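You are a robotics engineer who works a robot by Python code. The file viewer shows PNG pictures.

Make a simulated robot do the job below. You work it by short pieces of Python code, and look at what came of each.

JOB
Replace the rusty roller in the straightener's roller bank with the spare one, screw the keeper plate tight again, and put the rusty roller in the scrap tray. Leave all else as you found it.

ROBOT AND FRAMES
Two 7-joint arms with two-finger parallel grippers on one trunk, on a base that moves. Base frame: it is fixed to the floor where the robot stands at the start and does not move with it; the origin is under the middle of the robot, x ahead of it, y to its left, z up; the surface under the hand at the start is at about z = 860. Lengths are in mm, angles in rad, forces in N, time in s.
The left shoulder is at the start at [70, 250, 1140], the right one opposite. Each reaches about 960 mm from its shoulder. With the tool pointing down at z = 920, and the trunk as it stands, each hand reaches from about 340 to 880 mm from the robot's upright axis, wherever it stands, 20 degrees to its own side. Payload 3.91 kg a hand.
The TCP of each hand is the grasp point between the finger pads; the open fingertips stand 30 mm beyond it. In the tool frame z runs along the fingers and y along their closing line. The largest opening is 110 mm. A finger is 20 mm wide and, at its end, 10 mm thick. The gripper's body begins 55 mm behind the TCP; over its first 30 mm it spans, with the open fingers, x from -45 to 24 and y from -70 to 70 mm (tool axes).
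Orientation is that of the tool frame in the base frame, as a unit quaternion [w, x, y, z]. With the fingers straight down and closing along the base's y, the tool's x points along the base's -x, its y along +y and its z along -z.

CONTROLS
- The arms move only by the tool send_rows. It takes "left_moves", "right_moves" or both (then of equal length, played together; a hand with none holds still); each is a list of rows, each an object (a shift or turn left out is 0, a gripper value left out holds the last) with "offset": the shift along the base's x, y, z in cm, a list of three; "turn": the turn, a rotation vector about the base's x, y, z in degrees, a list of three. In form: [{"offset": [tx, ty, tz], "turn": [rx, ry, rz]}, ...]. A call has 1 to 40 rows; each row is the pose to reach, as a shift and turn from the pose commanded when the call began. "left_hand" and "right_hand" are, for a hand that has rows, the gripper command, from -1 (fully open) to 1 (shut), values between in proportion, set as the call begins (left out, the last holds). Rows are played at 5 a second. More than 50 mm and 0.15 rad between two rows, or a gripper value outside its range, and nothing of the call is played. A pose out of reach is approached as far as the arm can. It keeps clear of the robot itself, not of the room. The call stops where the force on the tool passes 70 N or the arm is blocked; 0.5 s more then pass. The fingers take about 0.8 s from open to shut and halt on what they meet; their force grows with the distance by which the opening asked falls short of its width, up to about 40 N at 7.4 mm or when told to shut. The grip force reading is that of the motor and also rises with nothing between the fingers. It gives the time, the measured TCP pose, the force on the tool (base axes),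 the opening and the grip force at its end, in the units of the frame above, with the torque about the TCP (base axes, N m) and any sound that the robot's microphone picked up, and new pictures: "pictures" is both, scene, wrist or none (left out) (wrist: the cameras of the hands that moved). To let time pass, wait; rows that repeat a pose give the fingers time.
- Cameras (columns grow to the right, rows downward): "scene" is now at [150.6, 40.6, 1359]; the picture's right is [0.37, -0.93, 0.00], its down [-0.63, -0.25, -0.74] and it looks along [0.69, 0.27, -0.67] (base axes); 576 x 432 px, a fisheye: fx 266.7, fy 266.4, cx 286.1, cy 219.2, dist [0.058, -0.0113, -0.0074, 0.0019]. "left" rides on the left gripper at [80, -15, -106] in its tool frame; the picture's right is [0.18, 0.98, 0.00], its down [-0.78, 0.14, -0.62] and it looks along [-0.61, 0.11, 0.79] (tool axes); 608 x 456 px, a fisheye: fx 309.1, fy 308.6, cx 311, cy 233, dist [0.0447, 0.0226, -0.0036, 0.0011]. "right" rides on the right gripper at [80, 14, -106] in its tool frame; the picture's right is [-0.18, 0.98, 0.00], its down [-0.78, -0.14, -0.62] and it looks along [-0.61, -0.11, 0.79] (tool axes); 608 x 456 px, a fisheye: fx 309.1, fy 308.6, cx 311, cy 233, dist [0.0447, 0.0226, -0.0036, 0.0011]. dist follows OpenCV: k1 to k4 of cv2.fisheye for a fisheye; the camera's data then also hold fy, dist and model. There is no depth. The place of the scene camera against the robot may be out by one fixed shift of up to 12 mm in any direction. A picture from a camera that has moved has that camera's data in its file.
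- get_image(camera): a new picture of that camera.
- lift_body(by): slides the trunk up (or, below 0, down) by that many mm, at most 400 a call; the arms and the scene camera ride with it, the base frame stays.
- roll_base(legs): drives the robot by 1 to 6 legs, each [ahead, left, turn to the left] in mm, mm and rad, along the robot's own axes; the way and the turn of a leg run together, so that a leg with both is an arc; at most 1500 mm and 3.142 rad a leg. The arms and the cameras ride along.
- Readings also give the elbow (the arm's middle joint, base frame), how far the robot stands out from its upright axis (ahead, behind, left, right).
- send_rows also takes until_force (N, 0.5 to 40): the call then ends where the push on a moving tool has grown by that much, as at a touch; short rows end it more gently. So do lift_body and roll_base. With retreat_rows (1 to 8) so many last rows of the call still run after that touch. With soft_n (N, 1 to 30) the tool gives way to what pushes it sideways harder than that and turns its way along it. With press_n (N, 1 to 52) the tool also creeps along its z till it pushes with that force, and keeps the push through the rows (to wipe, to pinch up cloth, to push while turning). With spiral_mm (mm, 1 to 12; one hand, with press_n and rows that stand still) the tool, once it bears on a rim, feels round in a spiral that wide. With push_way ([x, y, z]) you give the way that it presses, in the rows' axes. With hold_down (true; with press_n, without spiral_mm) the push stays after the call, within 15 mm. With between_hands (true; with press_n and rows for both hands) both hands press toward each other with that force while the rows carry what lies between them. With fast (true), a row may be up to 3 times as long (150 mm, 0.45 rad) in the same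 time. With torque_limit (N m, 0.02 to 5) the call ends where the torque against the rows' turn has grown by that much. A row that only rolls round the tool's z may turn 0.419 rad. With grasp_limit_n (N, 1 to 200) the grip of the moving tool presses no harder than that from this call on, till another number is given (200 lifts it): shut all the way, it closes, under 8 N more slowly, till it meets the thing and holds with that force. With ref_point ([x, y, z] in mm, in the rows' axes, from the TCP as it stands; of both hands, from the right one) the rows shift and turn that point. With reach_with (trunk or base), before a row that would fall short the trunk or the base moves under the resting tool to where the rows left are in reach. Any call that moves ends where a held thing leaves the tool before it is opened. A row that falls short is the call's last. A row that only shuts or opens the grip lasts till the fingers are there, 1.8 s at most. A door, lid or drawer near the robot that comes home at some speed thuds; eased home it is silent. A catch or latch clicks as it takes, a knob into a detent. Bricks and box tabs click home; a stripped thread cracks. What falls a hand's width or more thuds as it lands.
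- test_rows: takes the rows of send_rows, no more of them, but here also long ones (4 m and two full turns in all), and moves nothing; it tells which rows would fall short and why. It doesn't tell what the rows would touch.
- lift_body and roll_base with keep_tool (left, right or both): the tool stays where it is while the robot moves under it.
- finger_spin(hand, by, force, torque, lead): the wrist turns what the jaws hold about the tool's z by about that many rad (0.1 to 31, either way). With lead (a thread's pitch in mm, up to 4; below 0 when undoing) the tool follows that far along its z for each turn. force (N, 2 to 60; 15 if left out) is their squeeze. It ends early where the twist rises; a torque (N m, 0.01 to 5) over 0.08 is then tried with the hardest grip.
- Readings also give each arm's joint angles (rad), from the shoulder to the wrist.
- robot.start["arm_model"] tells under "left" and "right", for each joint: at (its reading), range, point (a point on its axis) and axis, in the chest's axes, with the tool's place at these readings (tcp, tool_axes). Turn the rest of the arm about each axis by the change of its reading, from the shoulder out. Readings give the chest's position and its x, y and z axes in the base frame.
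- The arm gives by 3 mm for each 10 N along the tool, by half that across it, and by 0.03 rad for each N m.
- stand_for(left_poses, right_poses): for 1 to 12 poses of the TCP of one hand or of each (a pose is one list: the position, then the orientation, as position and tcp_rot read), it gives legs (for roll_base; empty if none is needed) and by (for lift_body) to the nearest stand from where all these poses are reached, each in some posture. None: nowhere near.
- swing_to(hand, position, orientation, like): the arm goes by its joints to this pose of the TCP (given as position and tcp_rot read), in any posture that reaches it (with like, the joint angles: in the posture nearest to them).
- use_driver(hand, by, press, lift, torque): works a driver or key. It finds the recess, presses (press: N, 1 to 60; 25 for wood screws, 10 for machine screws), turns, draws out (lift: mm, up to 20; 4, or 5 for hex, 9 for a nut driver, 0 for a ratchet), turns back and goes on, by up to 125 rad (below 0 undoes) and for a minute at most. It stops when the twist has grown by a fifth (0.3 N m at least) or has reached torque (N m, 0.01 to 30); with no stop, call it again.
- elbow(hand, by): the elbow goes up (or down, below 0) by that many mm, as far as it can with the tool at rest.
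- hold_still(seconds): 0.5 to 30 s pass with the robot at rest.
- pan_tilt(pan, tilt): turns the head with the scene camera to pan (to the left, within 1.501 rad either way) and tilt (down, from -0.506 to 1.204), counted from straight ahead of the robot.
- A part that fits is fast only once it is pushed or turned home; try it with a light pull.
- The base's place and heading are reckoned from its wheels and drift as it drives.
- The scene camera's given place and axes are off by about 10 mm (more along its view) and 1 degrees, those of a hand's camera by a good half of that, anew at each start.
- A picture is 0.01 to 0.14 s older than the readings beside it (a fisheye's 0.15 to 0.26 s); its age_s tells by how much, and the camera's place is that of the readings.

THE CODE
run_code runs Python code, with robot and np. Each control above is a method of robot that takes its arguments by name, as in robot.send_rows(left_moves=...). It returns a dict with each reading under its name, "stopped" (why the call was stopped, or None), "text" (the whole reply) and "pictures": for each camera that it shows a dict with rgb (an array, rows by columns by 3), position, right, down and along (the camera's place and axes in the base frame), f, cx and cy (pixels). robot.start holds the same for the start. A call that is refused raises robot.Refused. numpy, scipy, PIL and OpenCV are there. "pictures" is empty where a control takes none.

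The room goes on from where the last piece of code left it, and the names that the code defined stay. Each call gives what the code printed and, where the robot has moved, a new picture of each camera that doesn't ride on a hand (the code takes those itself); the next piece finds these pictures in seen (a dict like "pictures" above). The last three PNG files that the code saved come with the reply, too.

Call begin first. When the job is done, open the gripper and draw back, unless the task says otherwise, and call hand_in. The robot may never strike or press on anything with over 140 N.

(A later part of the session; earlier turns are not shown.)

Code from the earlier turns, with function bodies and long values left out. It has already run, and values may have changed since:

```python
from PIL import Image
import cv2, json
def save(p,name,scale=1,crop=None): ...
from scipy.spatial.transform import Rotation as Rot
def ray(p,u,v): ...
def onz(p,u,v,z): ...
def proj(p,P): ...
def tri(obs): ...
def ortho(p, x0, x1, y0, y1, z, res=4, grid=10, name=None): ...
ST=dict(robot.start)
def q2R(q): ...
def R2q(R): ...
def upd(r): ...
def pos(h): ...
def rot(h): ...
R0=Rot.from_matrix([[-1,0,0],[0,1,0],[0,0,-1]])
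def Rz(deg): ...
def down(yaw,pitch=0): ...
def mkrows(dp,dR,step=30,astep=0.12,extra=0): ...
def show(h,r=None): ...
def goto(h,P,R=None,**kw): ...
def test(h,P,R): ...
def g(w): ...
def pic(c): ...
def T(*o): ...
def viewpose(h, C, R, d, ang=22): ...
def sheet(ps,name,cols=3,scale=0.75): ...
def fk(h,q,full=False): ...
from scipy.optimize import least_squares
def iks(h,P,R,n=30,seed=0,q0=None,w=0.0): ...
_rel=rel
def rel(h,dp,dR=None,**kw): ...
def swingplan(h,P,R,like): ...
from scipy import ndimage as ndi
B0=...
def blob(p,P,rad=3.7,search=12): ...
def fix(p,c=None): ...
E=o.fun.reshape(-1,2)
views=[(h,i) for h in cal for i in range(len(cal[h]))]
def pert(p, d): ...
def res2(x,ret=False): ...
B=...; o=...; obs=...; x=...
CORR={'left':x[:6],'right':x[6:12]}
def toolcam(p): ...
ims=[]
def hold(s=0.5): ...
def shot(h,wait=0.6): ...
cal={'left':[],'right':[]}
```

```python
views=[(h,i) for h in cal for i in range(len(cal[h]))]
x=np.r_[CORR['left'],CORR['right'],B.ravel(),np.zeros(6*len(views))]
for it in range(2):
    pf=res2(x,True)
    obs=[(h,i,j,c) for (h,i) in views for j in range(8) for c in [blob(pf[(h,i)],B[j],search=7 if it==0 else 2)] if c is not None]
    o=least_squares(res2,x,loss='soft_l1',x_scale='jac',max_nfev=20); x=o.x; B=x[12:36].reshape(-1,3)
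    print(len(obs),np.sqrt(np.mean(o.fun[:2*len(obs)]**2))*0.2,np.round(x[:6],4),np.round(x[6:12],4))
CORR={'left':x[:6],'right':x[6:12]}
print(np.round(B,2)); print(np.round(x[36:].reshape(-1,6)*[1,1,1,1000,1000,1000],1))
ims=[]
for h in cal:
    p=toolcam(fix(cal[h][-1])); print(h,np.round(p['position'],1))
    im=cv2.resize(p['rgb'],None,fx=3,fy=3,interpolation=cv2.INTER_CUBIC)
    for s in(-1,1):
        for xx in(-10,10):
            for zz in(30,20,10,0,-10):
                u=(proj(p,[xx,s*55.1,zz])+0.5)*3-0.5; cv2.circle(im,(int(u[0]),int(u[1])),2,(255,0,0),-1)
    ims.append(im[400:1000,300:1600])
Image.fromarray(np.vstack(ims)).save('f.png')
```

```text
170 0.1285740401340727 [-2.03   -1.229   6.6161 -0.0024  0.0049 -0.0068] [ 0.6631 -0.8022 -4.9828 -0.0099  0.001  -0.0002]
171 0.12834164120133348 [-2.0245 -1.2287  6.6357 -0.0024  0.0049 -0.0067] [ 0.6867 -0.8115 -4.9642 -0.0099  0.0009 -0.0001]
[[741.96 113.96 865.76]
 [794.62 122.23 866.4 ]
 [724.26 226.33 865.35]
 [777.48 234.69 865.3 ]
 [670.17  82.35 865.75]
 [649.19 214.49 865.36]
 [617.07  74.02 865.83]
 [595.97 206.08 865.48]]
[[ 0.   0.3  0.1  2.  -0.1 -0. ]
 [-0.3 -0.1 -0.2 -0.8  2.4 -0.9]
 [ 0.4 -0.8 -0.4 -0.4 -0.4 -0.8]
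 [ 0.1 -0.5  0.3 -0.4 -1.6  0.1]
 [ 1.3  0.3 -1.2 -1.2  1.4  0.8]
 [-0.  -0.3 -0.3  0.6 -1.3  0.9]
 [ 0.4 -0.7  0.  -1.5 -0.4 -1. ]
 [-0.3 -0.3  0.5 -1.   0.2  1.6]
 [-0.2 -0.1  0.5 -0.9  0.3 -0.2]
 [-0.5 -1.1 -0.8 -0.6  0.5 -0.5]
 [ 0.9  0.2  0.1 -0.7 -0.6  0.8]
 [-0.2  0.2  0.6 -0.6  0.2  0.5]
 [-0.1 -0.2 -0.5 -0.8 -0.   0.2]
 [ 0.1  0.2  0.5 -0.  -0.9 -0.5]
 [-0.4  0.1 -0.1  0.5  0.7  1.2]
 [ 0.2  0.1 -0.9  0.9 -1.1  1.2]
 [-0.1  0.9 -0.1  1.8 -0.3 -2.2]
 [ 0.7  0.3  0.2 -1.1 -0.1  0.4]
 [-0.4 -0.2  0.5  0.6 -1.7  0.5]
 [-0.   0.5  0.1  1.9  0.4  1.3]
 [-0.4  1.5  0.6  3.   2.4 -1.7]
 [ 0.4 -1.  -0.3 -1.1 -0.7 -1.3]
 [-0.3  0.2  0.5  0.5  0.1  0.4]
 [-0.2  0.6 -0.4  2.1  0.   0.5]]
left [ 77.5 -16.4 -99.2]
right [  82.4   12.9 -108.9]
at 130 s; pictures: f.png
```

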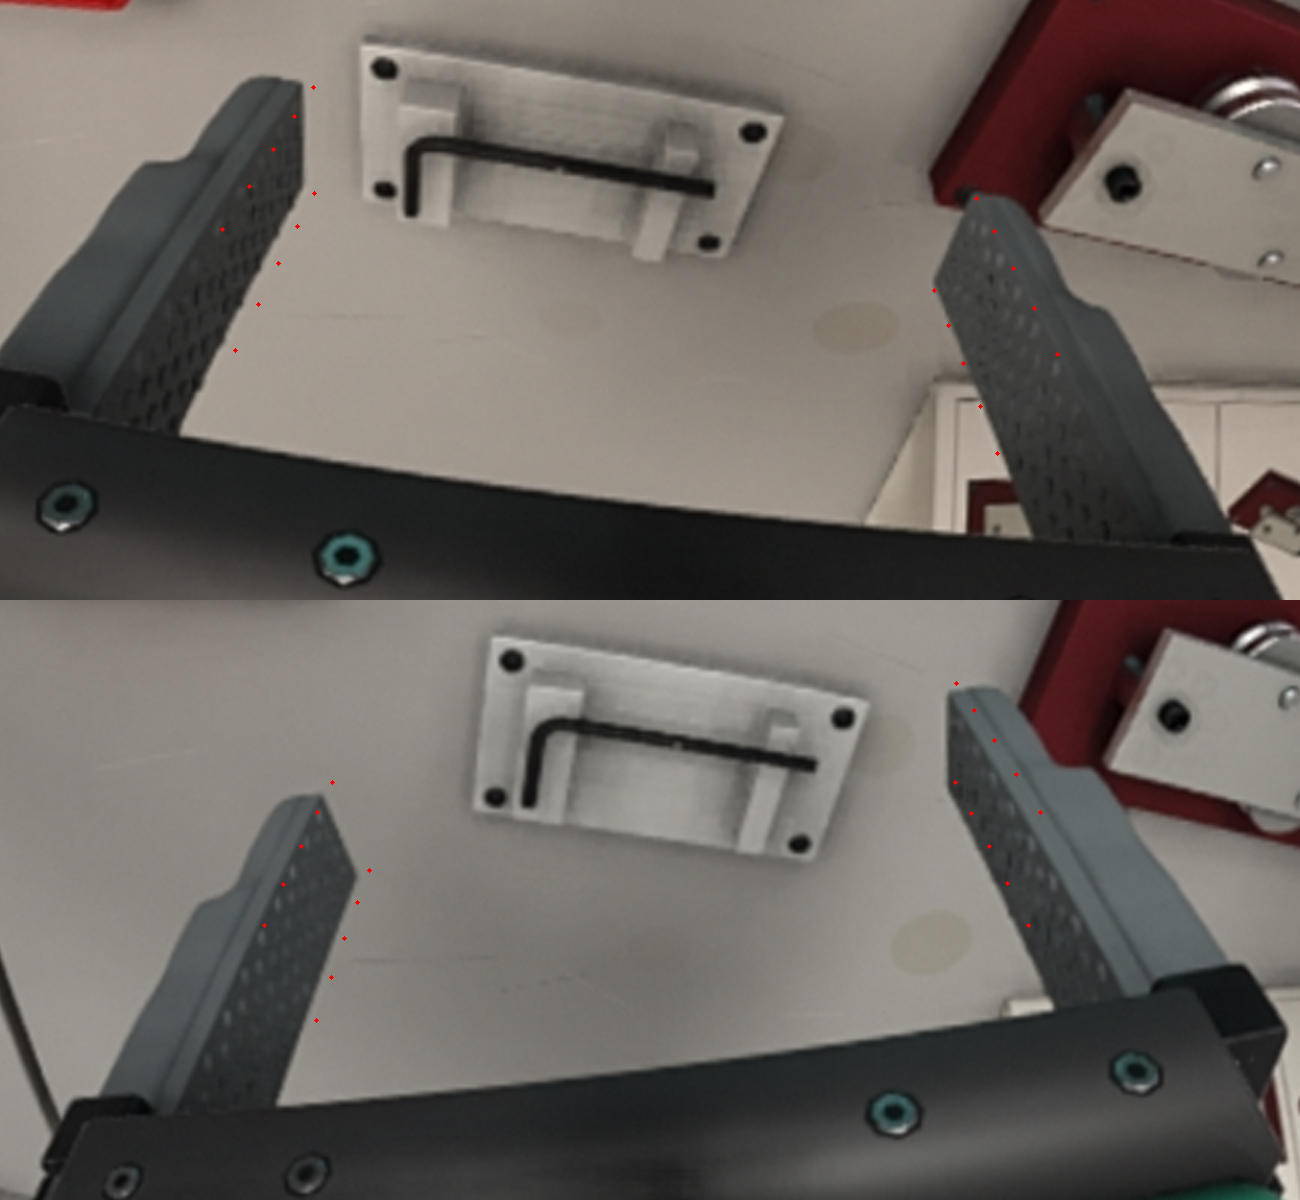

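```python
def grip(h,w=None,val=None,n=5,**kw):
    v=g(w) if val is None else val
    r=upd(robot.send_rows(**{h+'_moves':[{'offset':[0,0,0]}]*n,h+'_hand':v},**kw)); show(h,r); return r
goto('right',[620,-20,1080],down(10))
goto('left',[560,380,1060],down(10))
goto('right',[560,100,1060],down(10))
fing={'left':[],'right':[]}
def crop(p,c,W=40,s=6,marks=(),H=None):
    H=H or W
    u0,v0=int(round(c[0]))-W,int(round(c[1]))-H
    M=np.array([[s,0,(-u0)*s],[0,s,(-v0)*s]],float)
    im=cv2.warpAffine(p['rgb'],M,(2*W*s,2*H*s),flags=cv2.INTER_CUBIC)
    for u in range((u0//10+1)*10,u0+2*W,10):
        cv2.line(im,((u-u0)*s,0),((u-u0)*s,6),(255,255,0),1); cv2.putText(im,str(u),((u-u0)*s-12,18),0,0.38,(255,255,0),1)
    for v in range((v0//10+1)*10,v0+2*H,10):
        cv2.line(im,(0,(v-v0)*s),(6,(v-v0)*s),(255,255,0),1); cv2.putText(im,str(v),(8,(v-v0)*s+4),0,0.38,(255,255,0),1)
    for m in marks: cv2.circle(im,(int(round((m[0]-u0)*s)),int(round((m[1]-v0)*s))),2,(255,0,0),-1)
    return im
ims=[]
for h in('left','right'):
    for w in(40,14,0):
        grip(h,w); p=shot(h); fing[h].append(p); pt=toolcam(fix(p))
        mk=[proj(pt,[xx,s*max(p['w'],0)/2,zz]) for s in(-1,1) for xx in(-10,10) for zz in(30,20,10,0)]
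        ims.append(crop(p,proj(pt,[0,0,20]),55,4,mk))
    grip(h,110)
sheet(ims,'f.png',3,1)
```

```text
right t 132.0 pos [ 621.1  -18.7 1077.8] z [ 0.006 -0.001 -1.   ] yaw 10.2 F [-0.2, 0.1, 0.3] M [-0.01, 0.03, 0.02] w 110.1 gf 0.0 stop None
left t 133.6 pos [ 562.1  377.4 1061.7] z [ 0.004 -0.002 -1.   ] yaw 10.0 F [0.3, -0.5, 0.3] M [0.0, 0.03, -0.02] w 110.3 gf 0.1 stop None
right t 135.1 pos [ 559.4  101.3 1062.2] z [ 0.  0. -1.] yaw 9.6 F [-0.2, 0.5, -0.1] M [0.02, 0.02, 0.0] w 110.1 gf 0.1 stop None
left t 136.6 pos [ 561.5  377.3 1062.1] z [ 0.    -0.002 -1.   ] yaw 10.0 F [0.2, 0.2, 0.1] M [0.0, 0.0, 0.01] w 39.8 gf 0.1 stop None
left t 138.6 pos [ 562.7  378.7 1062.9] z [ 0.    -0.002 -1.   ] yaw 10.0 F [0.0, -0.2, -0.2] M [0.02, 0.02, -0.01] w 13.7 gf 0.1 stop None
left t 140.6 pos [ 562.5  378.9 1062.7] z [-0.004 -0.004 -1.   ] yaw 9.9 F [0.3, -0.1, 1.0] M [-0.01, 0.0, 0.0] w 0.0 gf 30.6 stop None
left t 143.0 pos [ 562.7  379.  1063.3] z [ 0.002 -0.004 -1.   ] yaw 9.9 F [0.5, -1.4, -0.2] M [0.0, -0.03, 0.0] w 110.2 gf 0.1 stop None
right t 144.6 pos [ 559.   101.  1061.1] z [ 0.006  0.003 -1.   ] yaw 9.8 F [-0.4, 0.0, -0.3] M [-0.02, 0.01, 0.01] w 39.8 gf 0.1 stop None
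right t 146.6 pos [ 558.8  101.1 1061.5] z [ 0.004  0.    -1.   ] yaw 9.8 F [0.3, -0.3, 0.2] M [0.0, 0.0, 0.02] w 13.8 gf 0.1 stop None
right t 148.6 pos [ 559.6   99.9 1061.7] z [ 0.004  0.    -1.   ] yaw 9.8 F [-0.2, 0.5, -0.3] M [-0.01, 0.01, -0.02] w 0.0 gf 30.9 stop None
right t 151.0 pos [ 559.5   99.9 1061.5] z [-0.002  0.006 -1.   ] yaw 9.6 F [0.1, 0.5, -0.5] M [0.0, -0.02, 0.03] w 110.1 gf 0.1 stop None
at 151 s; pictures: scene, f.png
```

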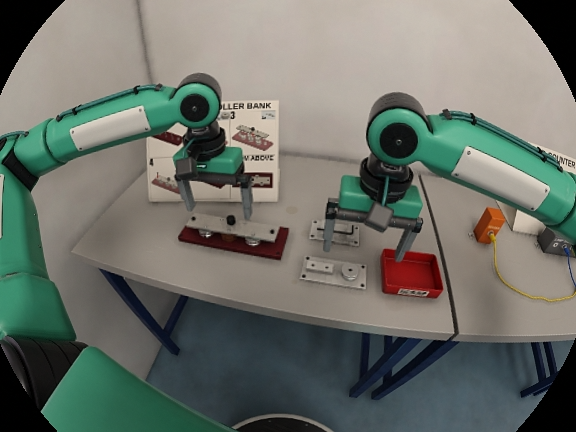

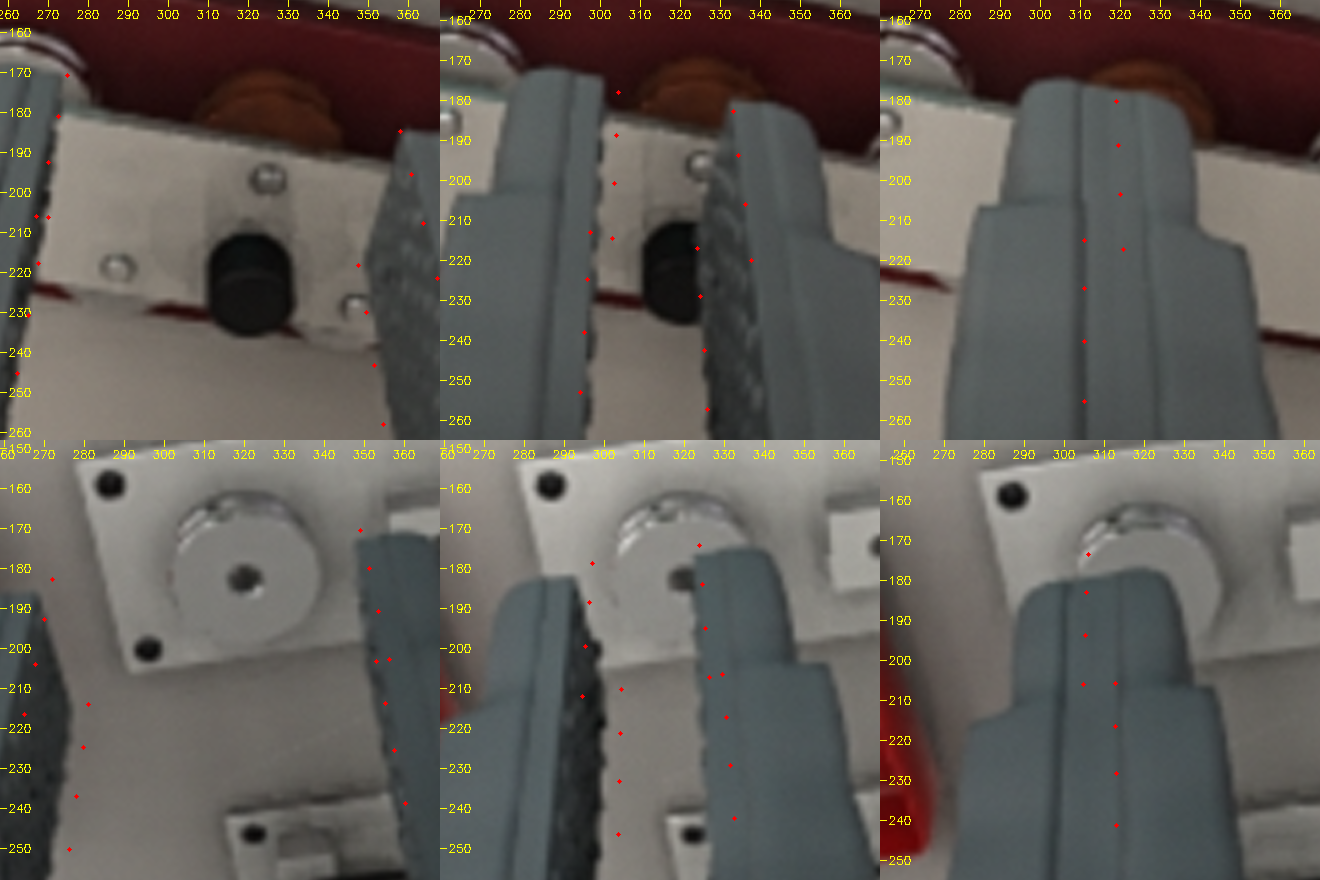

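```python
NOM={}
for h in cal:
    ts=[toolcam(p) for p in cal[h]]
    n=dict(ts[0]); 
    for k in('position','right','down','along'): n[k]=np.mean([t[k] for t in ts],0)
    n.pop('rgb'); NOM[h]=n; print(h,n['position'],np.std([t['position'] for t in ts],0))
FO=[('left',110.3,-1,1,200.7,160.7),('left',110.3,1,1,425.3,198.7),('left',110.3,-1,-1,200.7,195.3),('left',110.3,1,-1,411.3,226.3),
('right',110.1,-1,1,206.3,198),('right',110.1,1,1,415.7,163.3),('right',110.1,-1,-1,218.7,225),('right',110.1,1,-1,415.3,194.7),
('left',13.7,-1,1,301,174.2),('left',13.7,1,1,333,180.3),('right',13.8,-1,1,293,182),('right',13.8,1,1,323,176.5),('left',39.8,1,1,358.5,184.8),('right',39.8,1,1,348,172.5),('right',39.8,-1,1,268.5,186)]
def pert(p,d):
    q=dict(p); Rm=Rot.from_rotvec(d[3:]); c=p['tp']
    q['position']=c+Rm.apply(p['position']-c)+d[:3]
    for k in('right','down','along'): q[k]=Rm.apply(p[k])
    return q
def res3(y):
    x=y[:-3]; e=y[-3:]; cs={'left':x[:6],'right':x[6:12]}; Bx=x[12:36].reshape(-1,3); D=x[36:].reshape(-1,6)
    pf={v:pert(fix(cal[v[0]][v[1]],cs[v[0]]),D[k]) for k,v in enumerate(views)}
    tc={h:fix(NOM[h],cs[h]) for h in cs}
    f=np.concatenate([proj(tc[h],[sx*(10+e[0]),s*(w/2+e[1]),30+e[2]])-[u,v] for h,w,s,sx,u,v in FO])
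    return np.r_[f/0.5,np.concatenate([proj(pf[(h,i)],Bx[j])-c for h,i,j,c in obs])/0.15,(D/[.5,.5,.5,.003,.003,.003]).ravel(),x[:12]/([4,4,4,.008,.008,.008]*2),e/[.5,1,.5]]
o=least_squares(res3,np.r_[x,0,0.7,0],loss='soft_l1',x_scale='jac',max_nfev=20); y=o.x
print(np.round(y[:6],4),np.round(y[6:12],4),y[-3:]); print(np.round(o.fun[:2*len(FO)]*.5,1)); 
CORR={'left':y[:6],'right':y[6:12]}; B=y[12:36].reshape(-1,3); print(np.round(B,2)); print(y[36:-3].reshape(-1,6).std(0))
TC={h:fix(NOM[h]) for h in NOM}; print({h:TC[h]['position'] for h in TC})
```

```text
left [  79.46024407  -14.27765641 -105.25305655] [0.90067697 1.09796102 0.73687807]
right [  79.67356515   13.36527219 -105.03098297] [1.59634762 1.31382844 0.8577059 ]
[-1.6978 -1.1847  6.303  -0.0022  0.0029 -0.0038] [ 1.2094 -0.9894 -5.3613 -0.01   -0.0011  0.003 ] [-0.44468505  0.739748   -0.1159894 ]
[-0.5 -0.1 -0.6 -1.2 -0.1 -0.6  0.2  0.6  0.5 -0.7  0.3  0.1  0.1 -0.2  0.5  0.2  0.2  0.8 -0.2 -0.  -0.1 -0.4 -0.5  0.3  0.7  0.1 -0.   0.3 -0.1
 -0.2]
[[741.73 113.81 865.57]
 [794.52 121.92 866.16]
 [724.38 226.42 865.2 ]
 [777.73 234.62 865.13]
 [669.69  82.41 865.6 ]
 [649.15 214.83 865.23]
 [616.47  74.26 865.7 ]
 [595.82 206.58 865.35]]
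[0.57013478 0.79217355 0.50996152 0.00139013 0.00129169 0.00099145]
{'left': array([ 76.258857  , -15.4181123 , -99.55526601]), 'right': array([  83.47155928,   15.28517702, -108.64681481])}
at 151 s; pictures: none, as the robot has not moved
```

```python
goto('right',[600,-60,1060],down(10))
bank=[]
for P,R in [([670,330,975],down(10)),([660,330,975],down(-50)),([650,430,1010],down(10)),([635,530,975],down(10)),([620,520,975],down(60)),([600,430,985],down(10,-20))]:
    goto('left',P,R); bank.append(fix(shot('left')))
sheet(bank,'c.png',2,1.2)
```

```text
right t 152.8 pos [ 599.1  -60.  1061.2] z [-0.002 -0.    -1.   ] yaw 9.9 F [0.2, 0.0, -0.1] M [-0.02, -0.01, -0.02] w 110.1 gf 0.1 stop None
left t 154.4 pos [667.6 328.6 972.2] z [-0.004  0.004 -1.   ] yaw 10.0 F [0.3, -0.6, -0.3] M [-0.01, 0.0, 0.0] w 110.2 gf 0.1 stop None
left t 157.5 pos [660.5 329.3 975.5] z [-0.002  0.001 -1.   ] yaw -49.9 F [0.8, -0.6, 0.5] M [-0.02, 0.03, -0.01] w 110.2 gf 0.0 stop None
left t 160.3 pos [ 648.5  430.7 1010.5] z [-0.     0.002 -1.   ] yaw 9.9 F [-0.6, -1.0, -0.2] M [0.01, 0.03, 0.02] w 110.2 gf 0.1 stop None
left t 162.2 pos [636.7 530.7 974.3] z [-0.004  0.002 -1.   ] yaw 9.6 F [-0.4, 0.7, 0.1] M [0.0, 0.02, 0.02] w 110.2 gf 0.0 stop None
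left t 164.8 pos [618.9 519.8 975. ] z [-0.     0.004 -1.   ] yaw 60.5 F [-0.3, -0.5, -0.5] M [0.02, 0.01, 0.0] w 110.2 gf 0.0 stop None
left t 167.5 pos [600.8 429.7 985.5] z [ 0.337  0.057 -0.94 ] yaw 9.8 F [-0.1, -0.2, -0.2] M [-0.01, 0.0, 0.02] w 110.2 gf 0.1 stop None
at 168 s; pictures: scene, c.png
```

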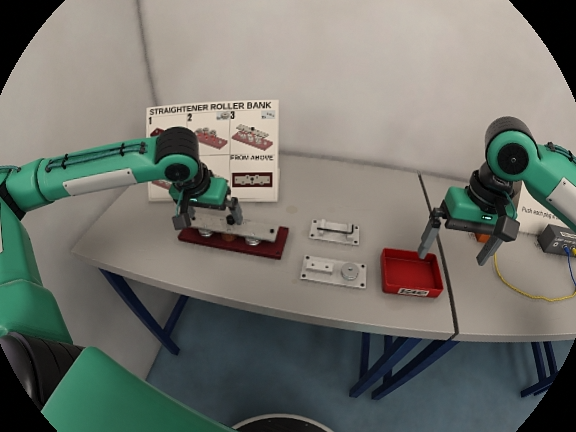

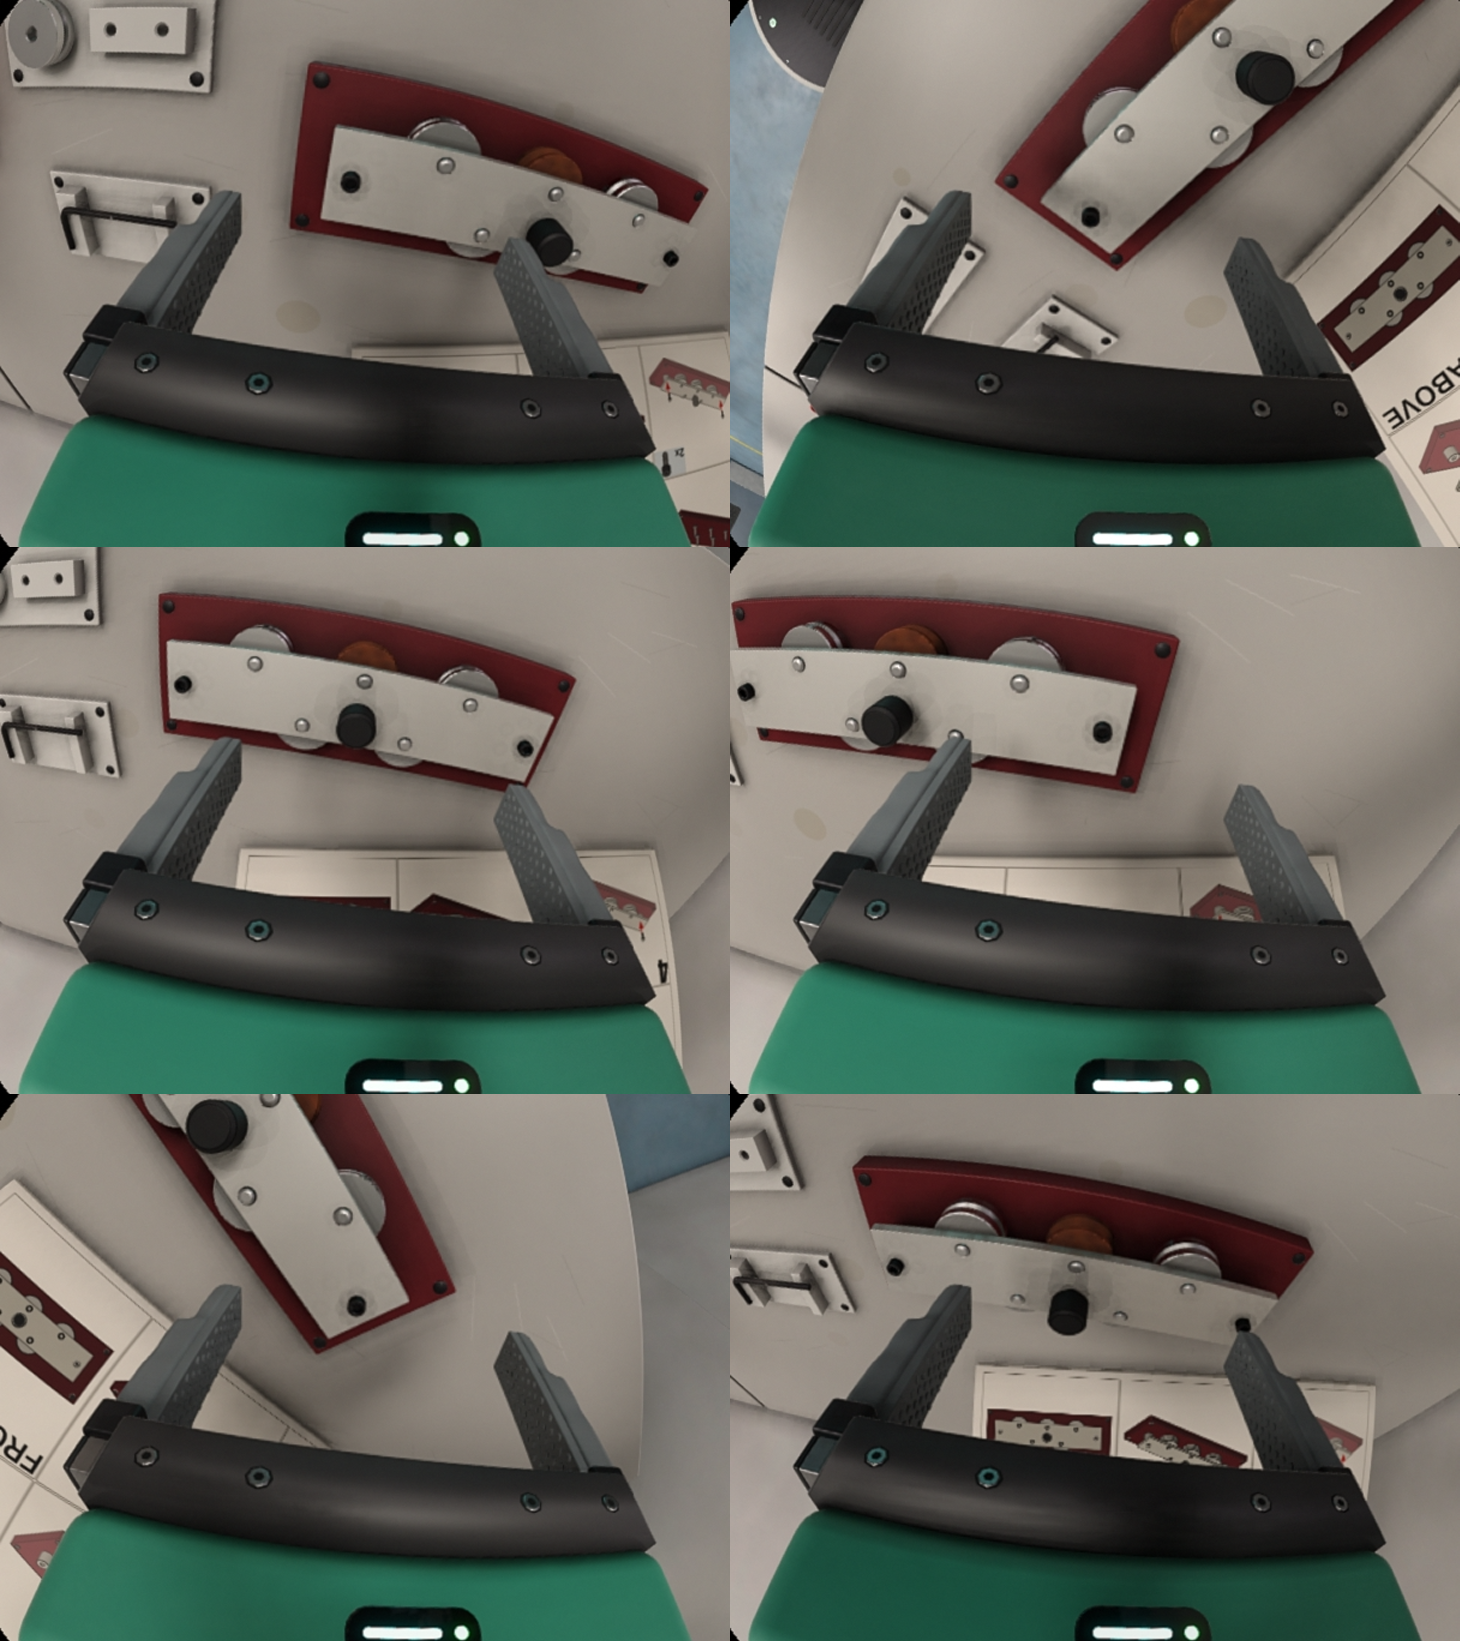

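```python
def TB(name,*o,imgs=None,sc=1.2,cols=2):
    imgs=imgs or bank; ob=[]
    for u,v in o:
        W,H=round(608*sc),round(456*sc); c=int(u//W); r_=int(v//H)
        ob.append((imgs[r_*cols+c],(u-c*W+.5)/sc-.5,(v-r_*H+.5)/sc-.5))
    X,e=tri(ob); print(name,np.round(X,1),np.abs(np.array(e)).max()); return X
SA=TB('screwA',(351,181),(1090,216),(183,684),(745,691),(895,1267))
SB=TB('screwB',(671,258),(525,748),(1101,732),(355,1305),(1242,1325))
TB('pin fr',(446,165),(1124,133),(255,663),(798,664),(962,1250))
TB('pin fm',(556,194),(1221,37),(365,681),(897,670),(1076,1267))
TB('pin fl',(639,219),(470,705),(1020,683),(343,1216),(1187,1289))
TB('pin br',(482,235),(1219,134),(302,725),(851,724),(1017,1298))
TB('pin bl',(1315,48),(405,744),(247,1195),(1120,1316))
TB('knob',(551,245),(1271,78),(356,731),(884,724),(1067,1320))
TB('plate fr',(335,128),(1042,202),(168,642),(870,1229))
TB('plate fl',(1135,686),(553,716),(409,1302),(1279,1298))
TB('plate br',(321,219),(1112,255),(168,718))
TB('plate bl',(1116,774),(524,782),(329,1338))
TB('bolt fr',(321,79),(1010,181),(168,606),(865,1180))
TB('bolt fl',(563,686),(1162,650),(439,1287),(1298,1257))
TB('bolt br',(302,220),(1116,259),(172,724))
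TB('bolt bl',(1126,781),(319,1342))
def bright(p,gain=2.5):
    q=dict(p); q['rgb']=(255*np.clip((p['rgb']/255.)*gain,0,1)**0.7).astype(np.uint8); return q
sheet([crop(bright(bank[i]),proj(bank[i],S),18,10,[proj(bank[i],S)]) for i,S in[(0,SA),(1,SA),(2,SA),(3,SB),(4,SB),(2,SB)]],'f.png',3,1)
ortho(bank[2],560,740,280,580,902,res=4,grid=20,name='o1.png')
```

```text
screwA [666.  314.7 904.1] 1.5
screwB [633.9 526.4 903.5] 1.7
pin fr [642.8 355.2 901. ] 1.6
pin fm [633.1 417.9 901.1] 1.4
pin fl [623.7 480.8 900.5] 2.1
pin br [671.2 391.6 900.9] 1.8
pin bl [661.3 454.  902. ] 1.8
knob [655.6 421.8 919.2] 2.7
plate fr [644.3 299.2 900.3] 1.1
plate fl [608.  535.5 897.7] 1.1
plate br [692.5 306.6 902.2] 1.4
plate bl [658.8 545.1 895.1] 0.6
bolt fr [628.4 284.8 877.8] 1.1
bolt fl [589.8 545.3 872.6] 0.7
bolt br [711.3 296.9 875.8] 0.4
bolt bl [673.9 558.8 871.4] 0.4
at 168 s; pictures: f.png, o1.png
```

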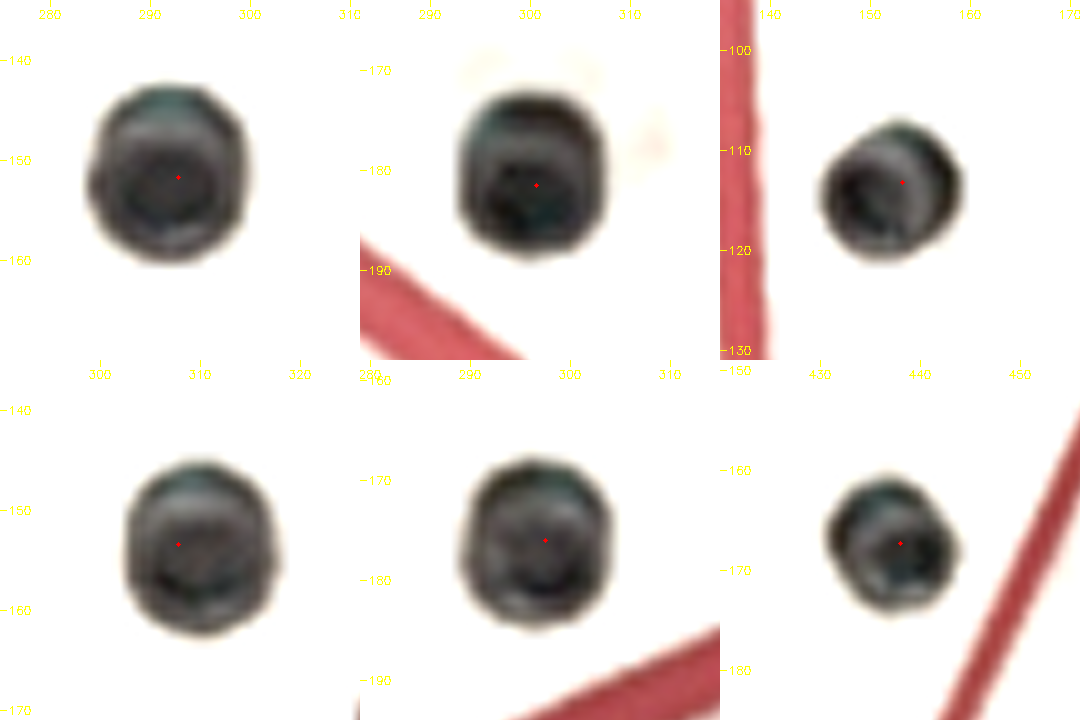

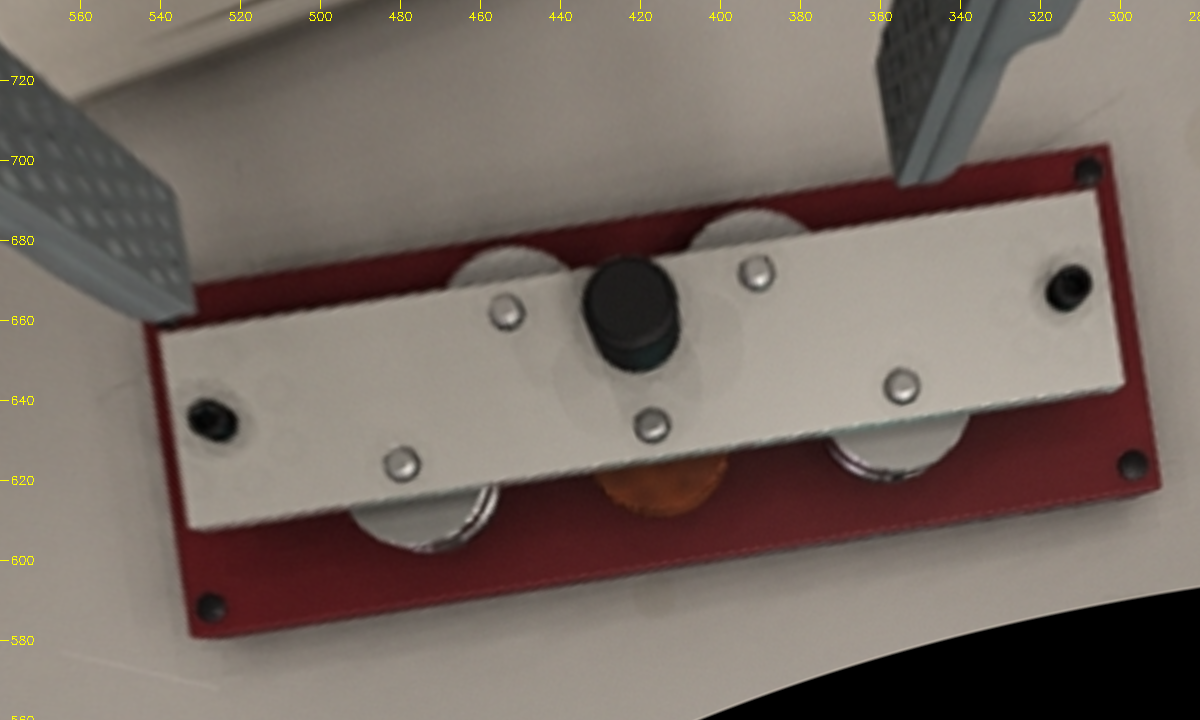

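```python
D=y[36:-3].reshape(-1,6)
PF={v:pert(fix(cal[v[0]][v[1]]),D[k]) for k,v in enumerate(views)}
sel=[('right',1),('right',3),('right',4),('right',7),('left',1),('left',3)]
sheet([ortho(PF[v],710,810,100,250,882,res=4,grid=10) for v in sel],'f.png',2,1)
sheet([ortho(PF[v],585,685,65,225,882,res=4,grid=10) for v in sel],'f2.png',2,1)
```

```text
at 168 s; pictures: f.png, f2.png
```

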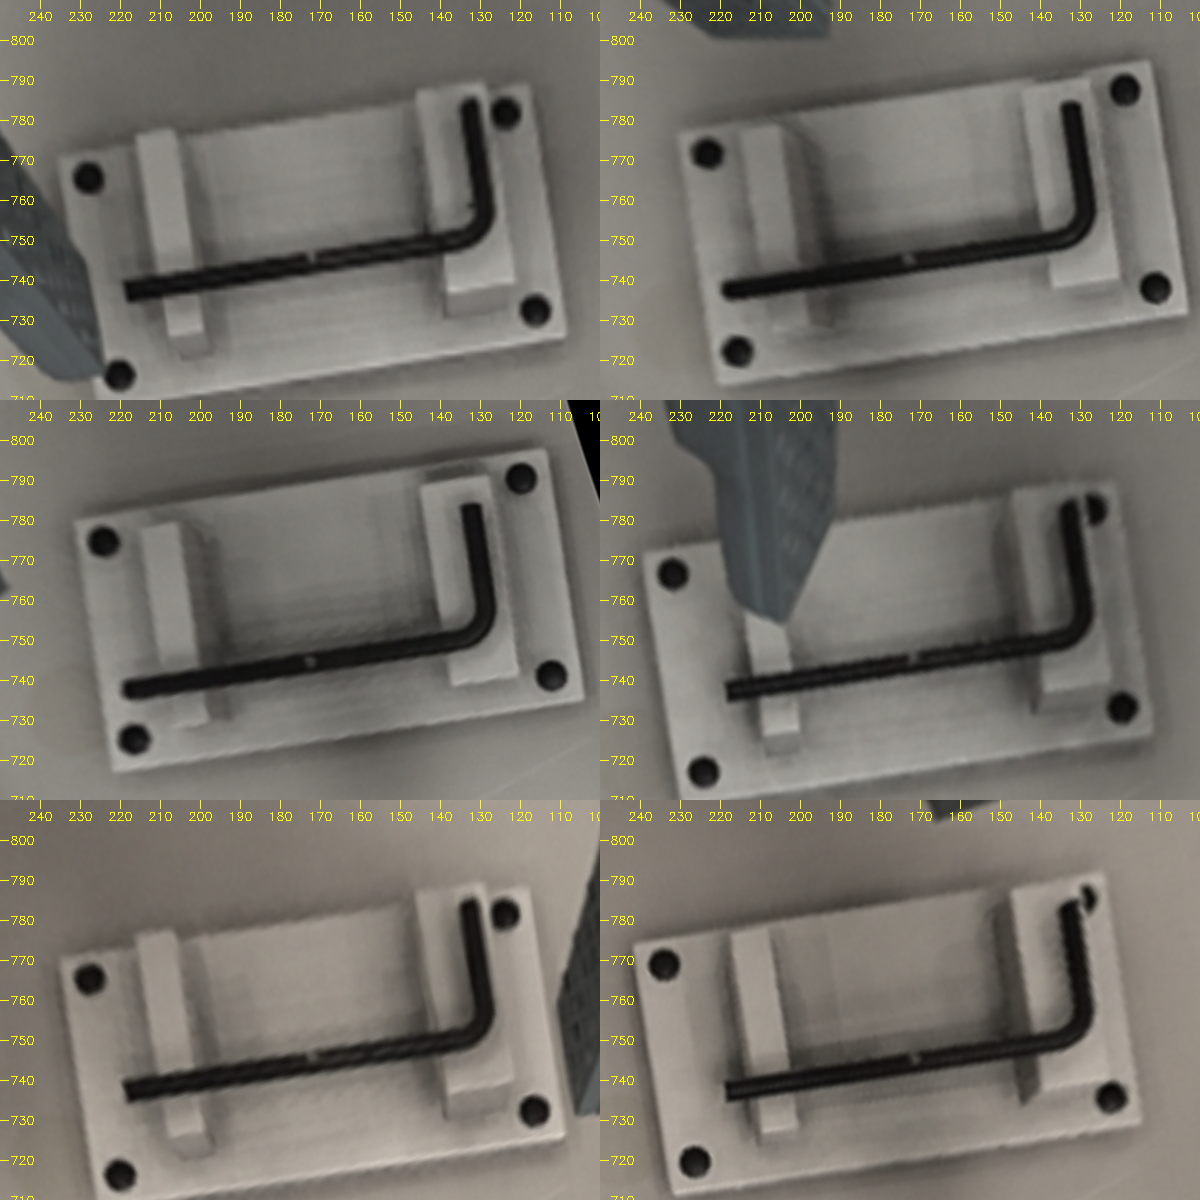

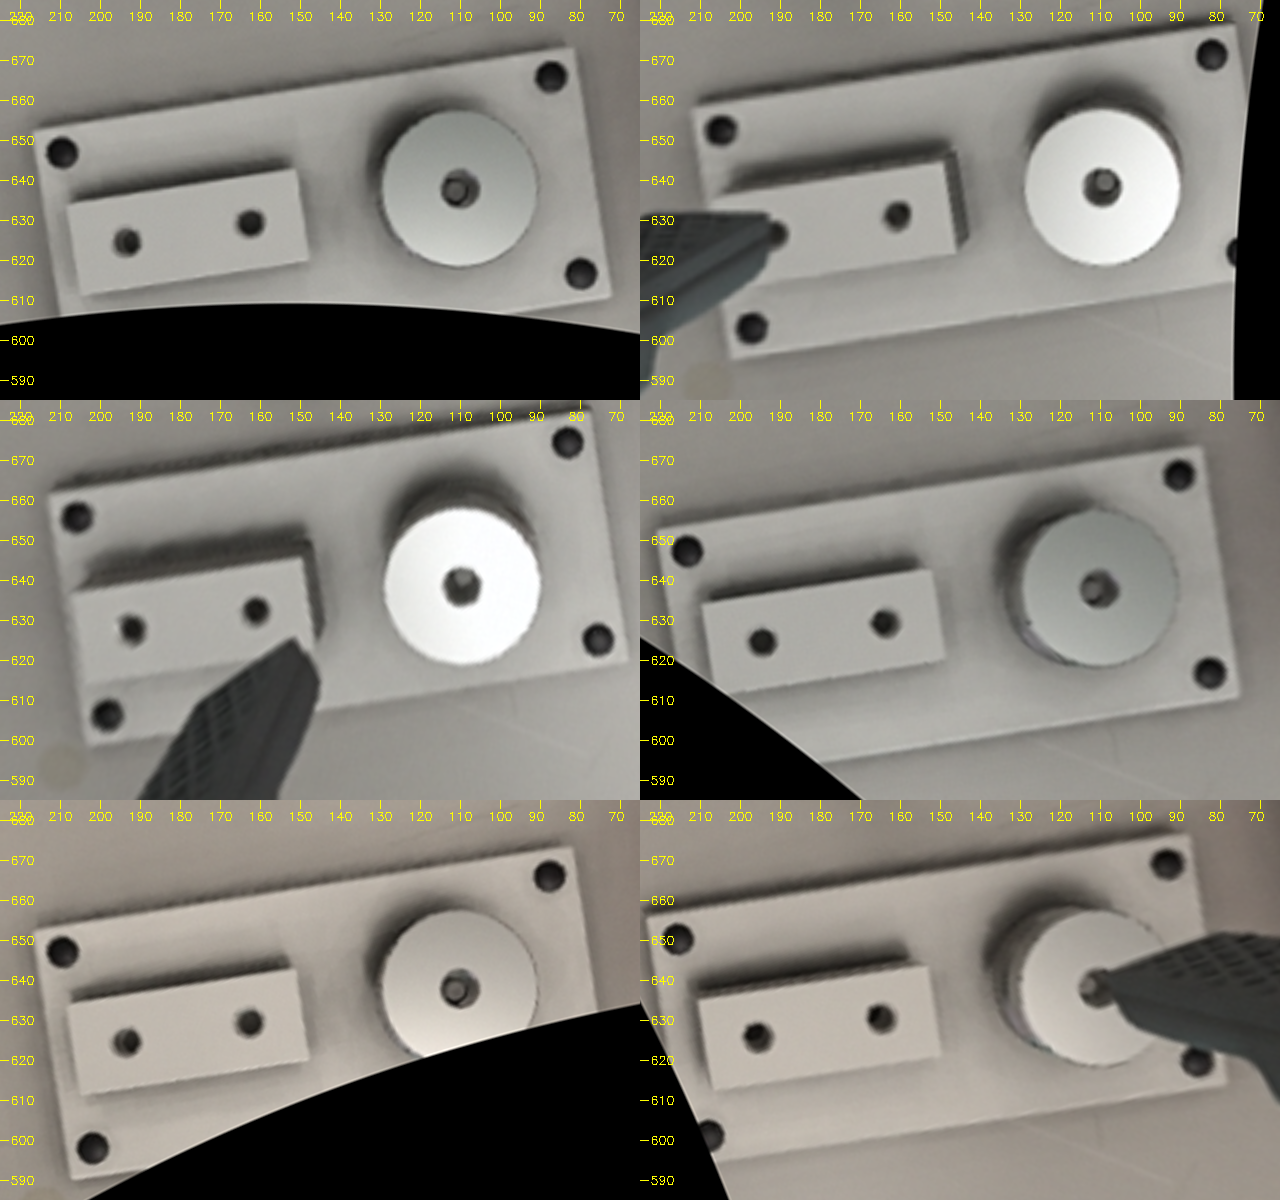

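```python
CMD={h:[pos(h),rot(h)] for h in('left','right')}
def sync(h): CMD[h]=[pos(h),rot(h)]
def blend(h,k=0.3):
    P,R=CMD[h]; CMD[h]=[P+k*(pos(h)-P),Rot.from_rotvec(k*(rot(h)*R.inv()).as_rotvec())*R]
def mv(h,P=None,R=None,d=None,free=True,step=30,astep=0.12,extra=0,grip=None,quiet=False,**kw):
    P0,Rc=CMD[h]
    dp=np.array(d,float) if d is not None else (np.array(P,float)-P0 if P is not None else np.zeros(3))
    dR=R*Rc.inv() if R is not None else Rot.identity()
    r=_rel(h,dp,dR,step=step,astep=astep,extra=extra,grip=grip,quiet=quiet,**kw)
    CMD[h]=[P0+dp,dR*Rc]
    e=np.linalg.norm(pos(h)-CMD[h][0]); ea=(rot(h)*CMD[h][1].inv()).magnitude()
    if r['stopped'] or 'press_n' in kw or 'soft_n' in kw: sync(h)
    elif free and(e>6 or ea>0.04):
        sync(h); print('!!! SHORT',round(e,1),round(ea,3)); print(r['text']); raise RuntimeError('short')
    elif free: blend(h)
    return r
mv('left',[560,450,1080],down(10))
KC=np.array([751,127.5,882.]); KU=np.array([-0.148,0.989,0]); KV=np.array([0.989,0.148,0])
Rpick=down(98.5); Ppick=KC+58*KU+[0,0,19]
mv('right',Ppick+[0,0,70],Rpick,grip=g(24)); print(ST['right_joint angles'])
def Rside(psi,tilt=0): return Rz(psi)*Rot.from_euler('x',-tilt,degrees=True)*Rot.from_matrix(np.array([[0,0,1],[1,0,0],[0,1,0]]).T)
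for psi in(0,-30):
    for m,q,e in iks('right',np.array([600,180,1020]),Rside(psi),12)[:6]: print(psi,'  %.2f'%m,np.round(q,2),np.round(e))
mv('right',Ppick+[0,0,25],Rpick,step=15)
p=fix(shot('right'))
mk=[proj(p,KC+KU*a) for a in(0,48,68,92)]+[proj(p,KC+KV*34)]
Image.fromarray(crop(p,(310,150),110,5,mk)).save('f.png')
```

```text
left t 169.4 pos [ 558.8  449.  1080.6] z [ 0.002  0.    -1.   ] yaw 9.8 F [-0.3, -0.3, -0.9] M [-0.01, -0.03, -0.01] w 110.2 gf 0.1 stop None
right t 172.5 pos [743.8 185.  972.6] z [-0.007  0.001 -1.   ] yaw 98.8 F [-0.6, -0.7, -0.1] M [0.0, 0.04, 0.03] w 24.5 gf 0.0 stop None
[1.567, -0.021, -1.487, 1.124, 1.532, -1.644, -0.586]
0   0.59 [ 1.29  0.56 -1.55  1.92 -0.08  0.21 -1.76] [ 504. -367. 1040.]
0   0.59 [ 1.07  0.53 -1.29  1.92 -0.89  0.31 -1.06] [ 482. -358.  972.]
0   0.59 [ 0.98  0.5  -1.18  1.92 -1.09  0.39 -0.91] [ 471. -348.  942.]
0   0.59 [ 0.96  0.5  -1.16  1.92 -1.11  0.4  -0.9 ] [ 469. -347.  938.]
0   0.59 [ 0.94  0.49 -1.13  1.92 -1.15  0.43 -0.87] [ 465. -343.  930.]
0   0.59 [ 0.8   0.41 -0.96  1.92 -1.34  0.57 -0.77] [ 444. -318.  887.]
-30   0.36 [ 0.84  0.45 -1.16  2.15  0.15 -0.54 -2.34] [ 448. -329.  898.]
-30   0.36 [ 1.18  0.52 -1.52  2.15 -0.26 -0.56 -1.69] [ 499. -355. 1004.]
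-30   0.36 [ 0.34  0.05 -0.62  2.15  0.64 -0.83  2.94] [ 318. -178.  766.]
-30   0.36 [ 1.24  0.52 -1.57  2.15 -0.31 -0.57 -1.6 ] [ 505. -355. 1021.]
-30   0.36 [ 0.29 -0.03 -0.57  2.15  0.66 -0.89  2.84] [ 300. -150.  760.]
-30   0.36 [ 1.48  0.49 -1.83  2.15 -0.5  -0.67 -1.24] [ 528. -346. 1100.]
right t 173.7 pos [744.7 183.9 924.8] z [-0.004  0.001 -1.   ] yaw 98.4 F [-0.7, -0.1, 0.5] M [0.01, 0.04, 0.02] w 24.5 gf 0.0 stop None
at 174 s; pictures: scene, f.png
```

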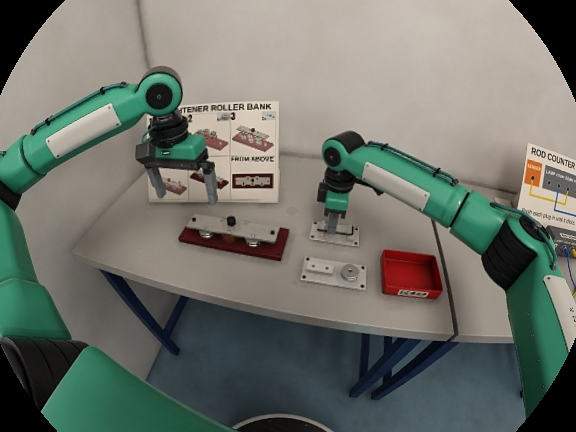

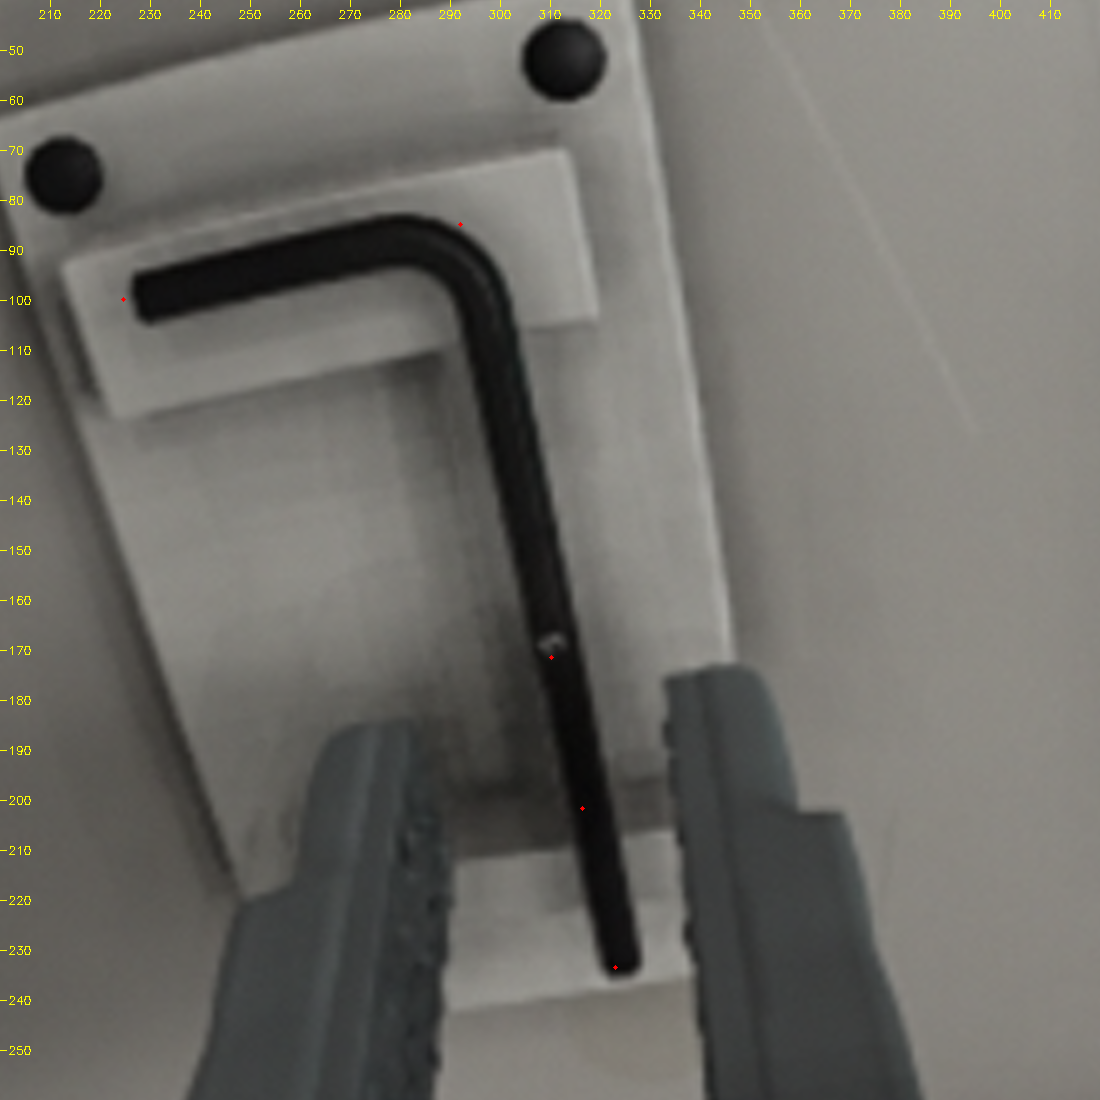

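```python
print(CMD['right'][0],pos('right'))
def intool(h,u,v,p=None,**plane):
    (k,val),=plane.items(); i='xyz'.index(k); d=ray(TC[h],u,v); o=TC[h]['position']; return o+d*(val-o[i])/d[i]
print(intool('right',298.5,110,z=43),intool('right',324.3,233,z=43))
mv('right',Ppick+[-0.5,0,0],Rpick,step=6,until_force=5)
p=fix(shot('right')); keyrest=p
mk=[proj(p,KC+KU*a) for a in(0,48,68,92)]+[proj(p,KC+KV*34)]
mk+=[proj(TC['right'],[a,0,19]) for a in(60,40,20,0)]
Image.fromarray(crop(p,(310,150),110,5,mk)).save('f.png')
```

```text
[743.1012 184.5734 925.64  ] [745.3 183.6 925. ]
[42.12355406  1.49011366 43.        ] [-36.96662329   1.63573613  43.        ]
right t 175.8 pos [744.  182.9 901. ] z [-0.004  0.001 -1.   ] yaw 98.4 F [-0.1, 0.5, -0.4] M [0.02, -0.03, 0.03] w 24.5 gf 0.0 stop None
at 176 s; pictures: scene, f.png
```

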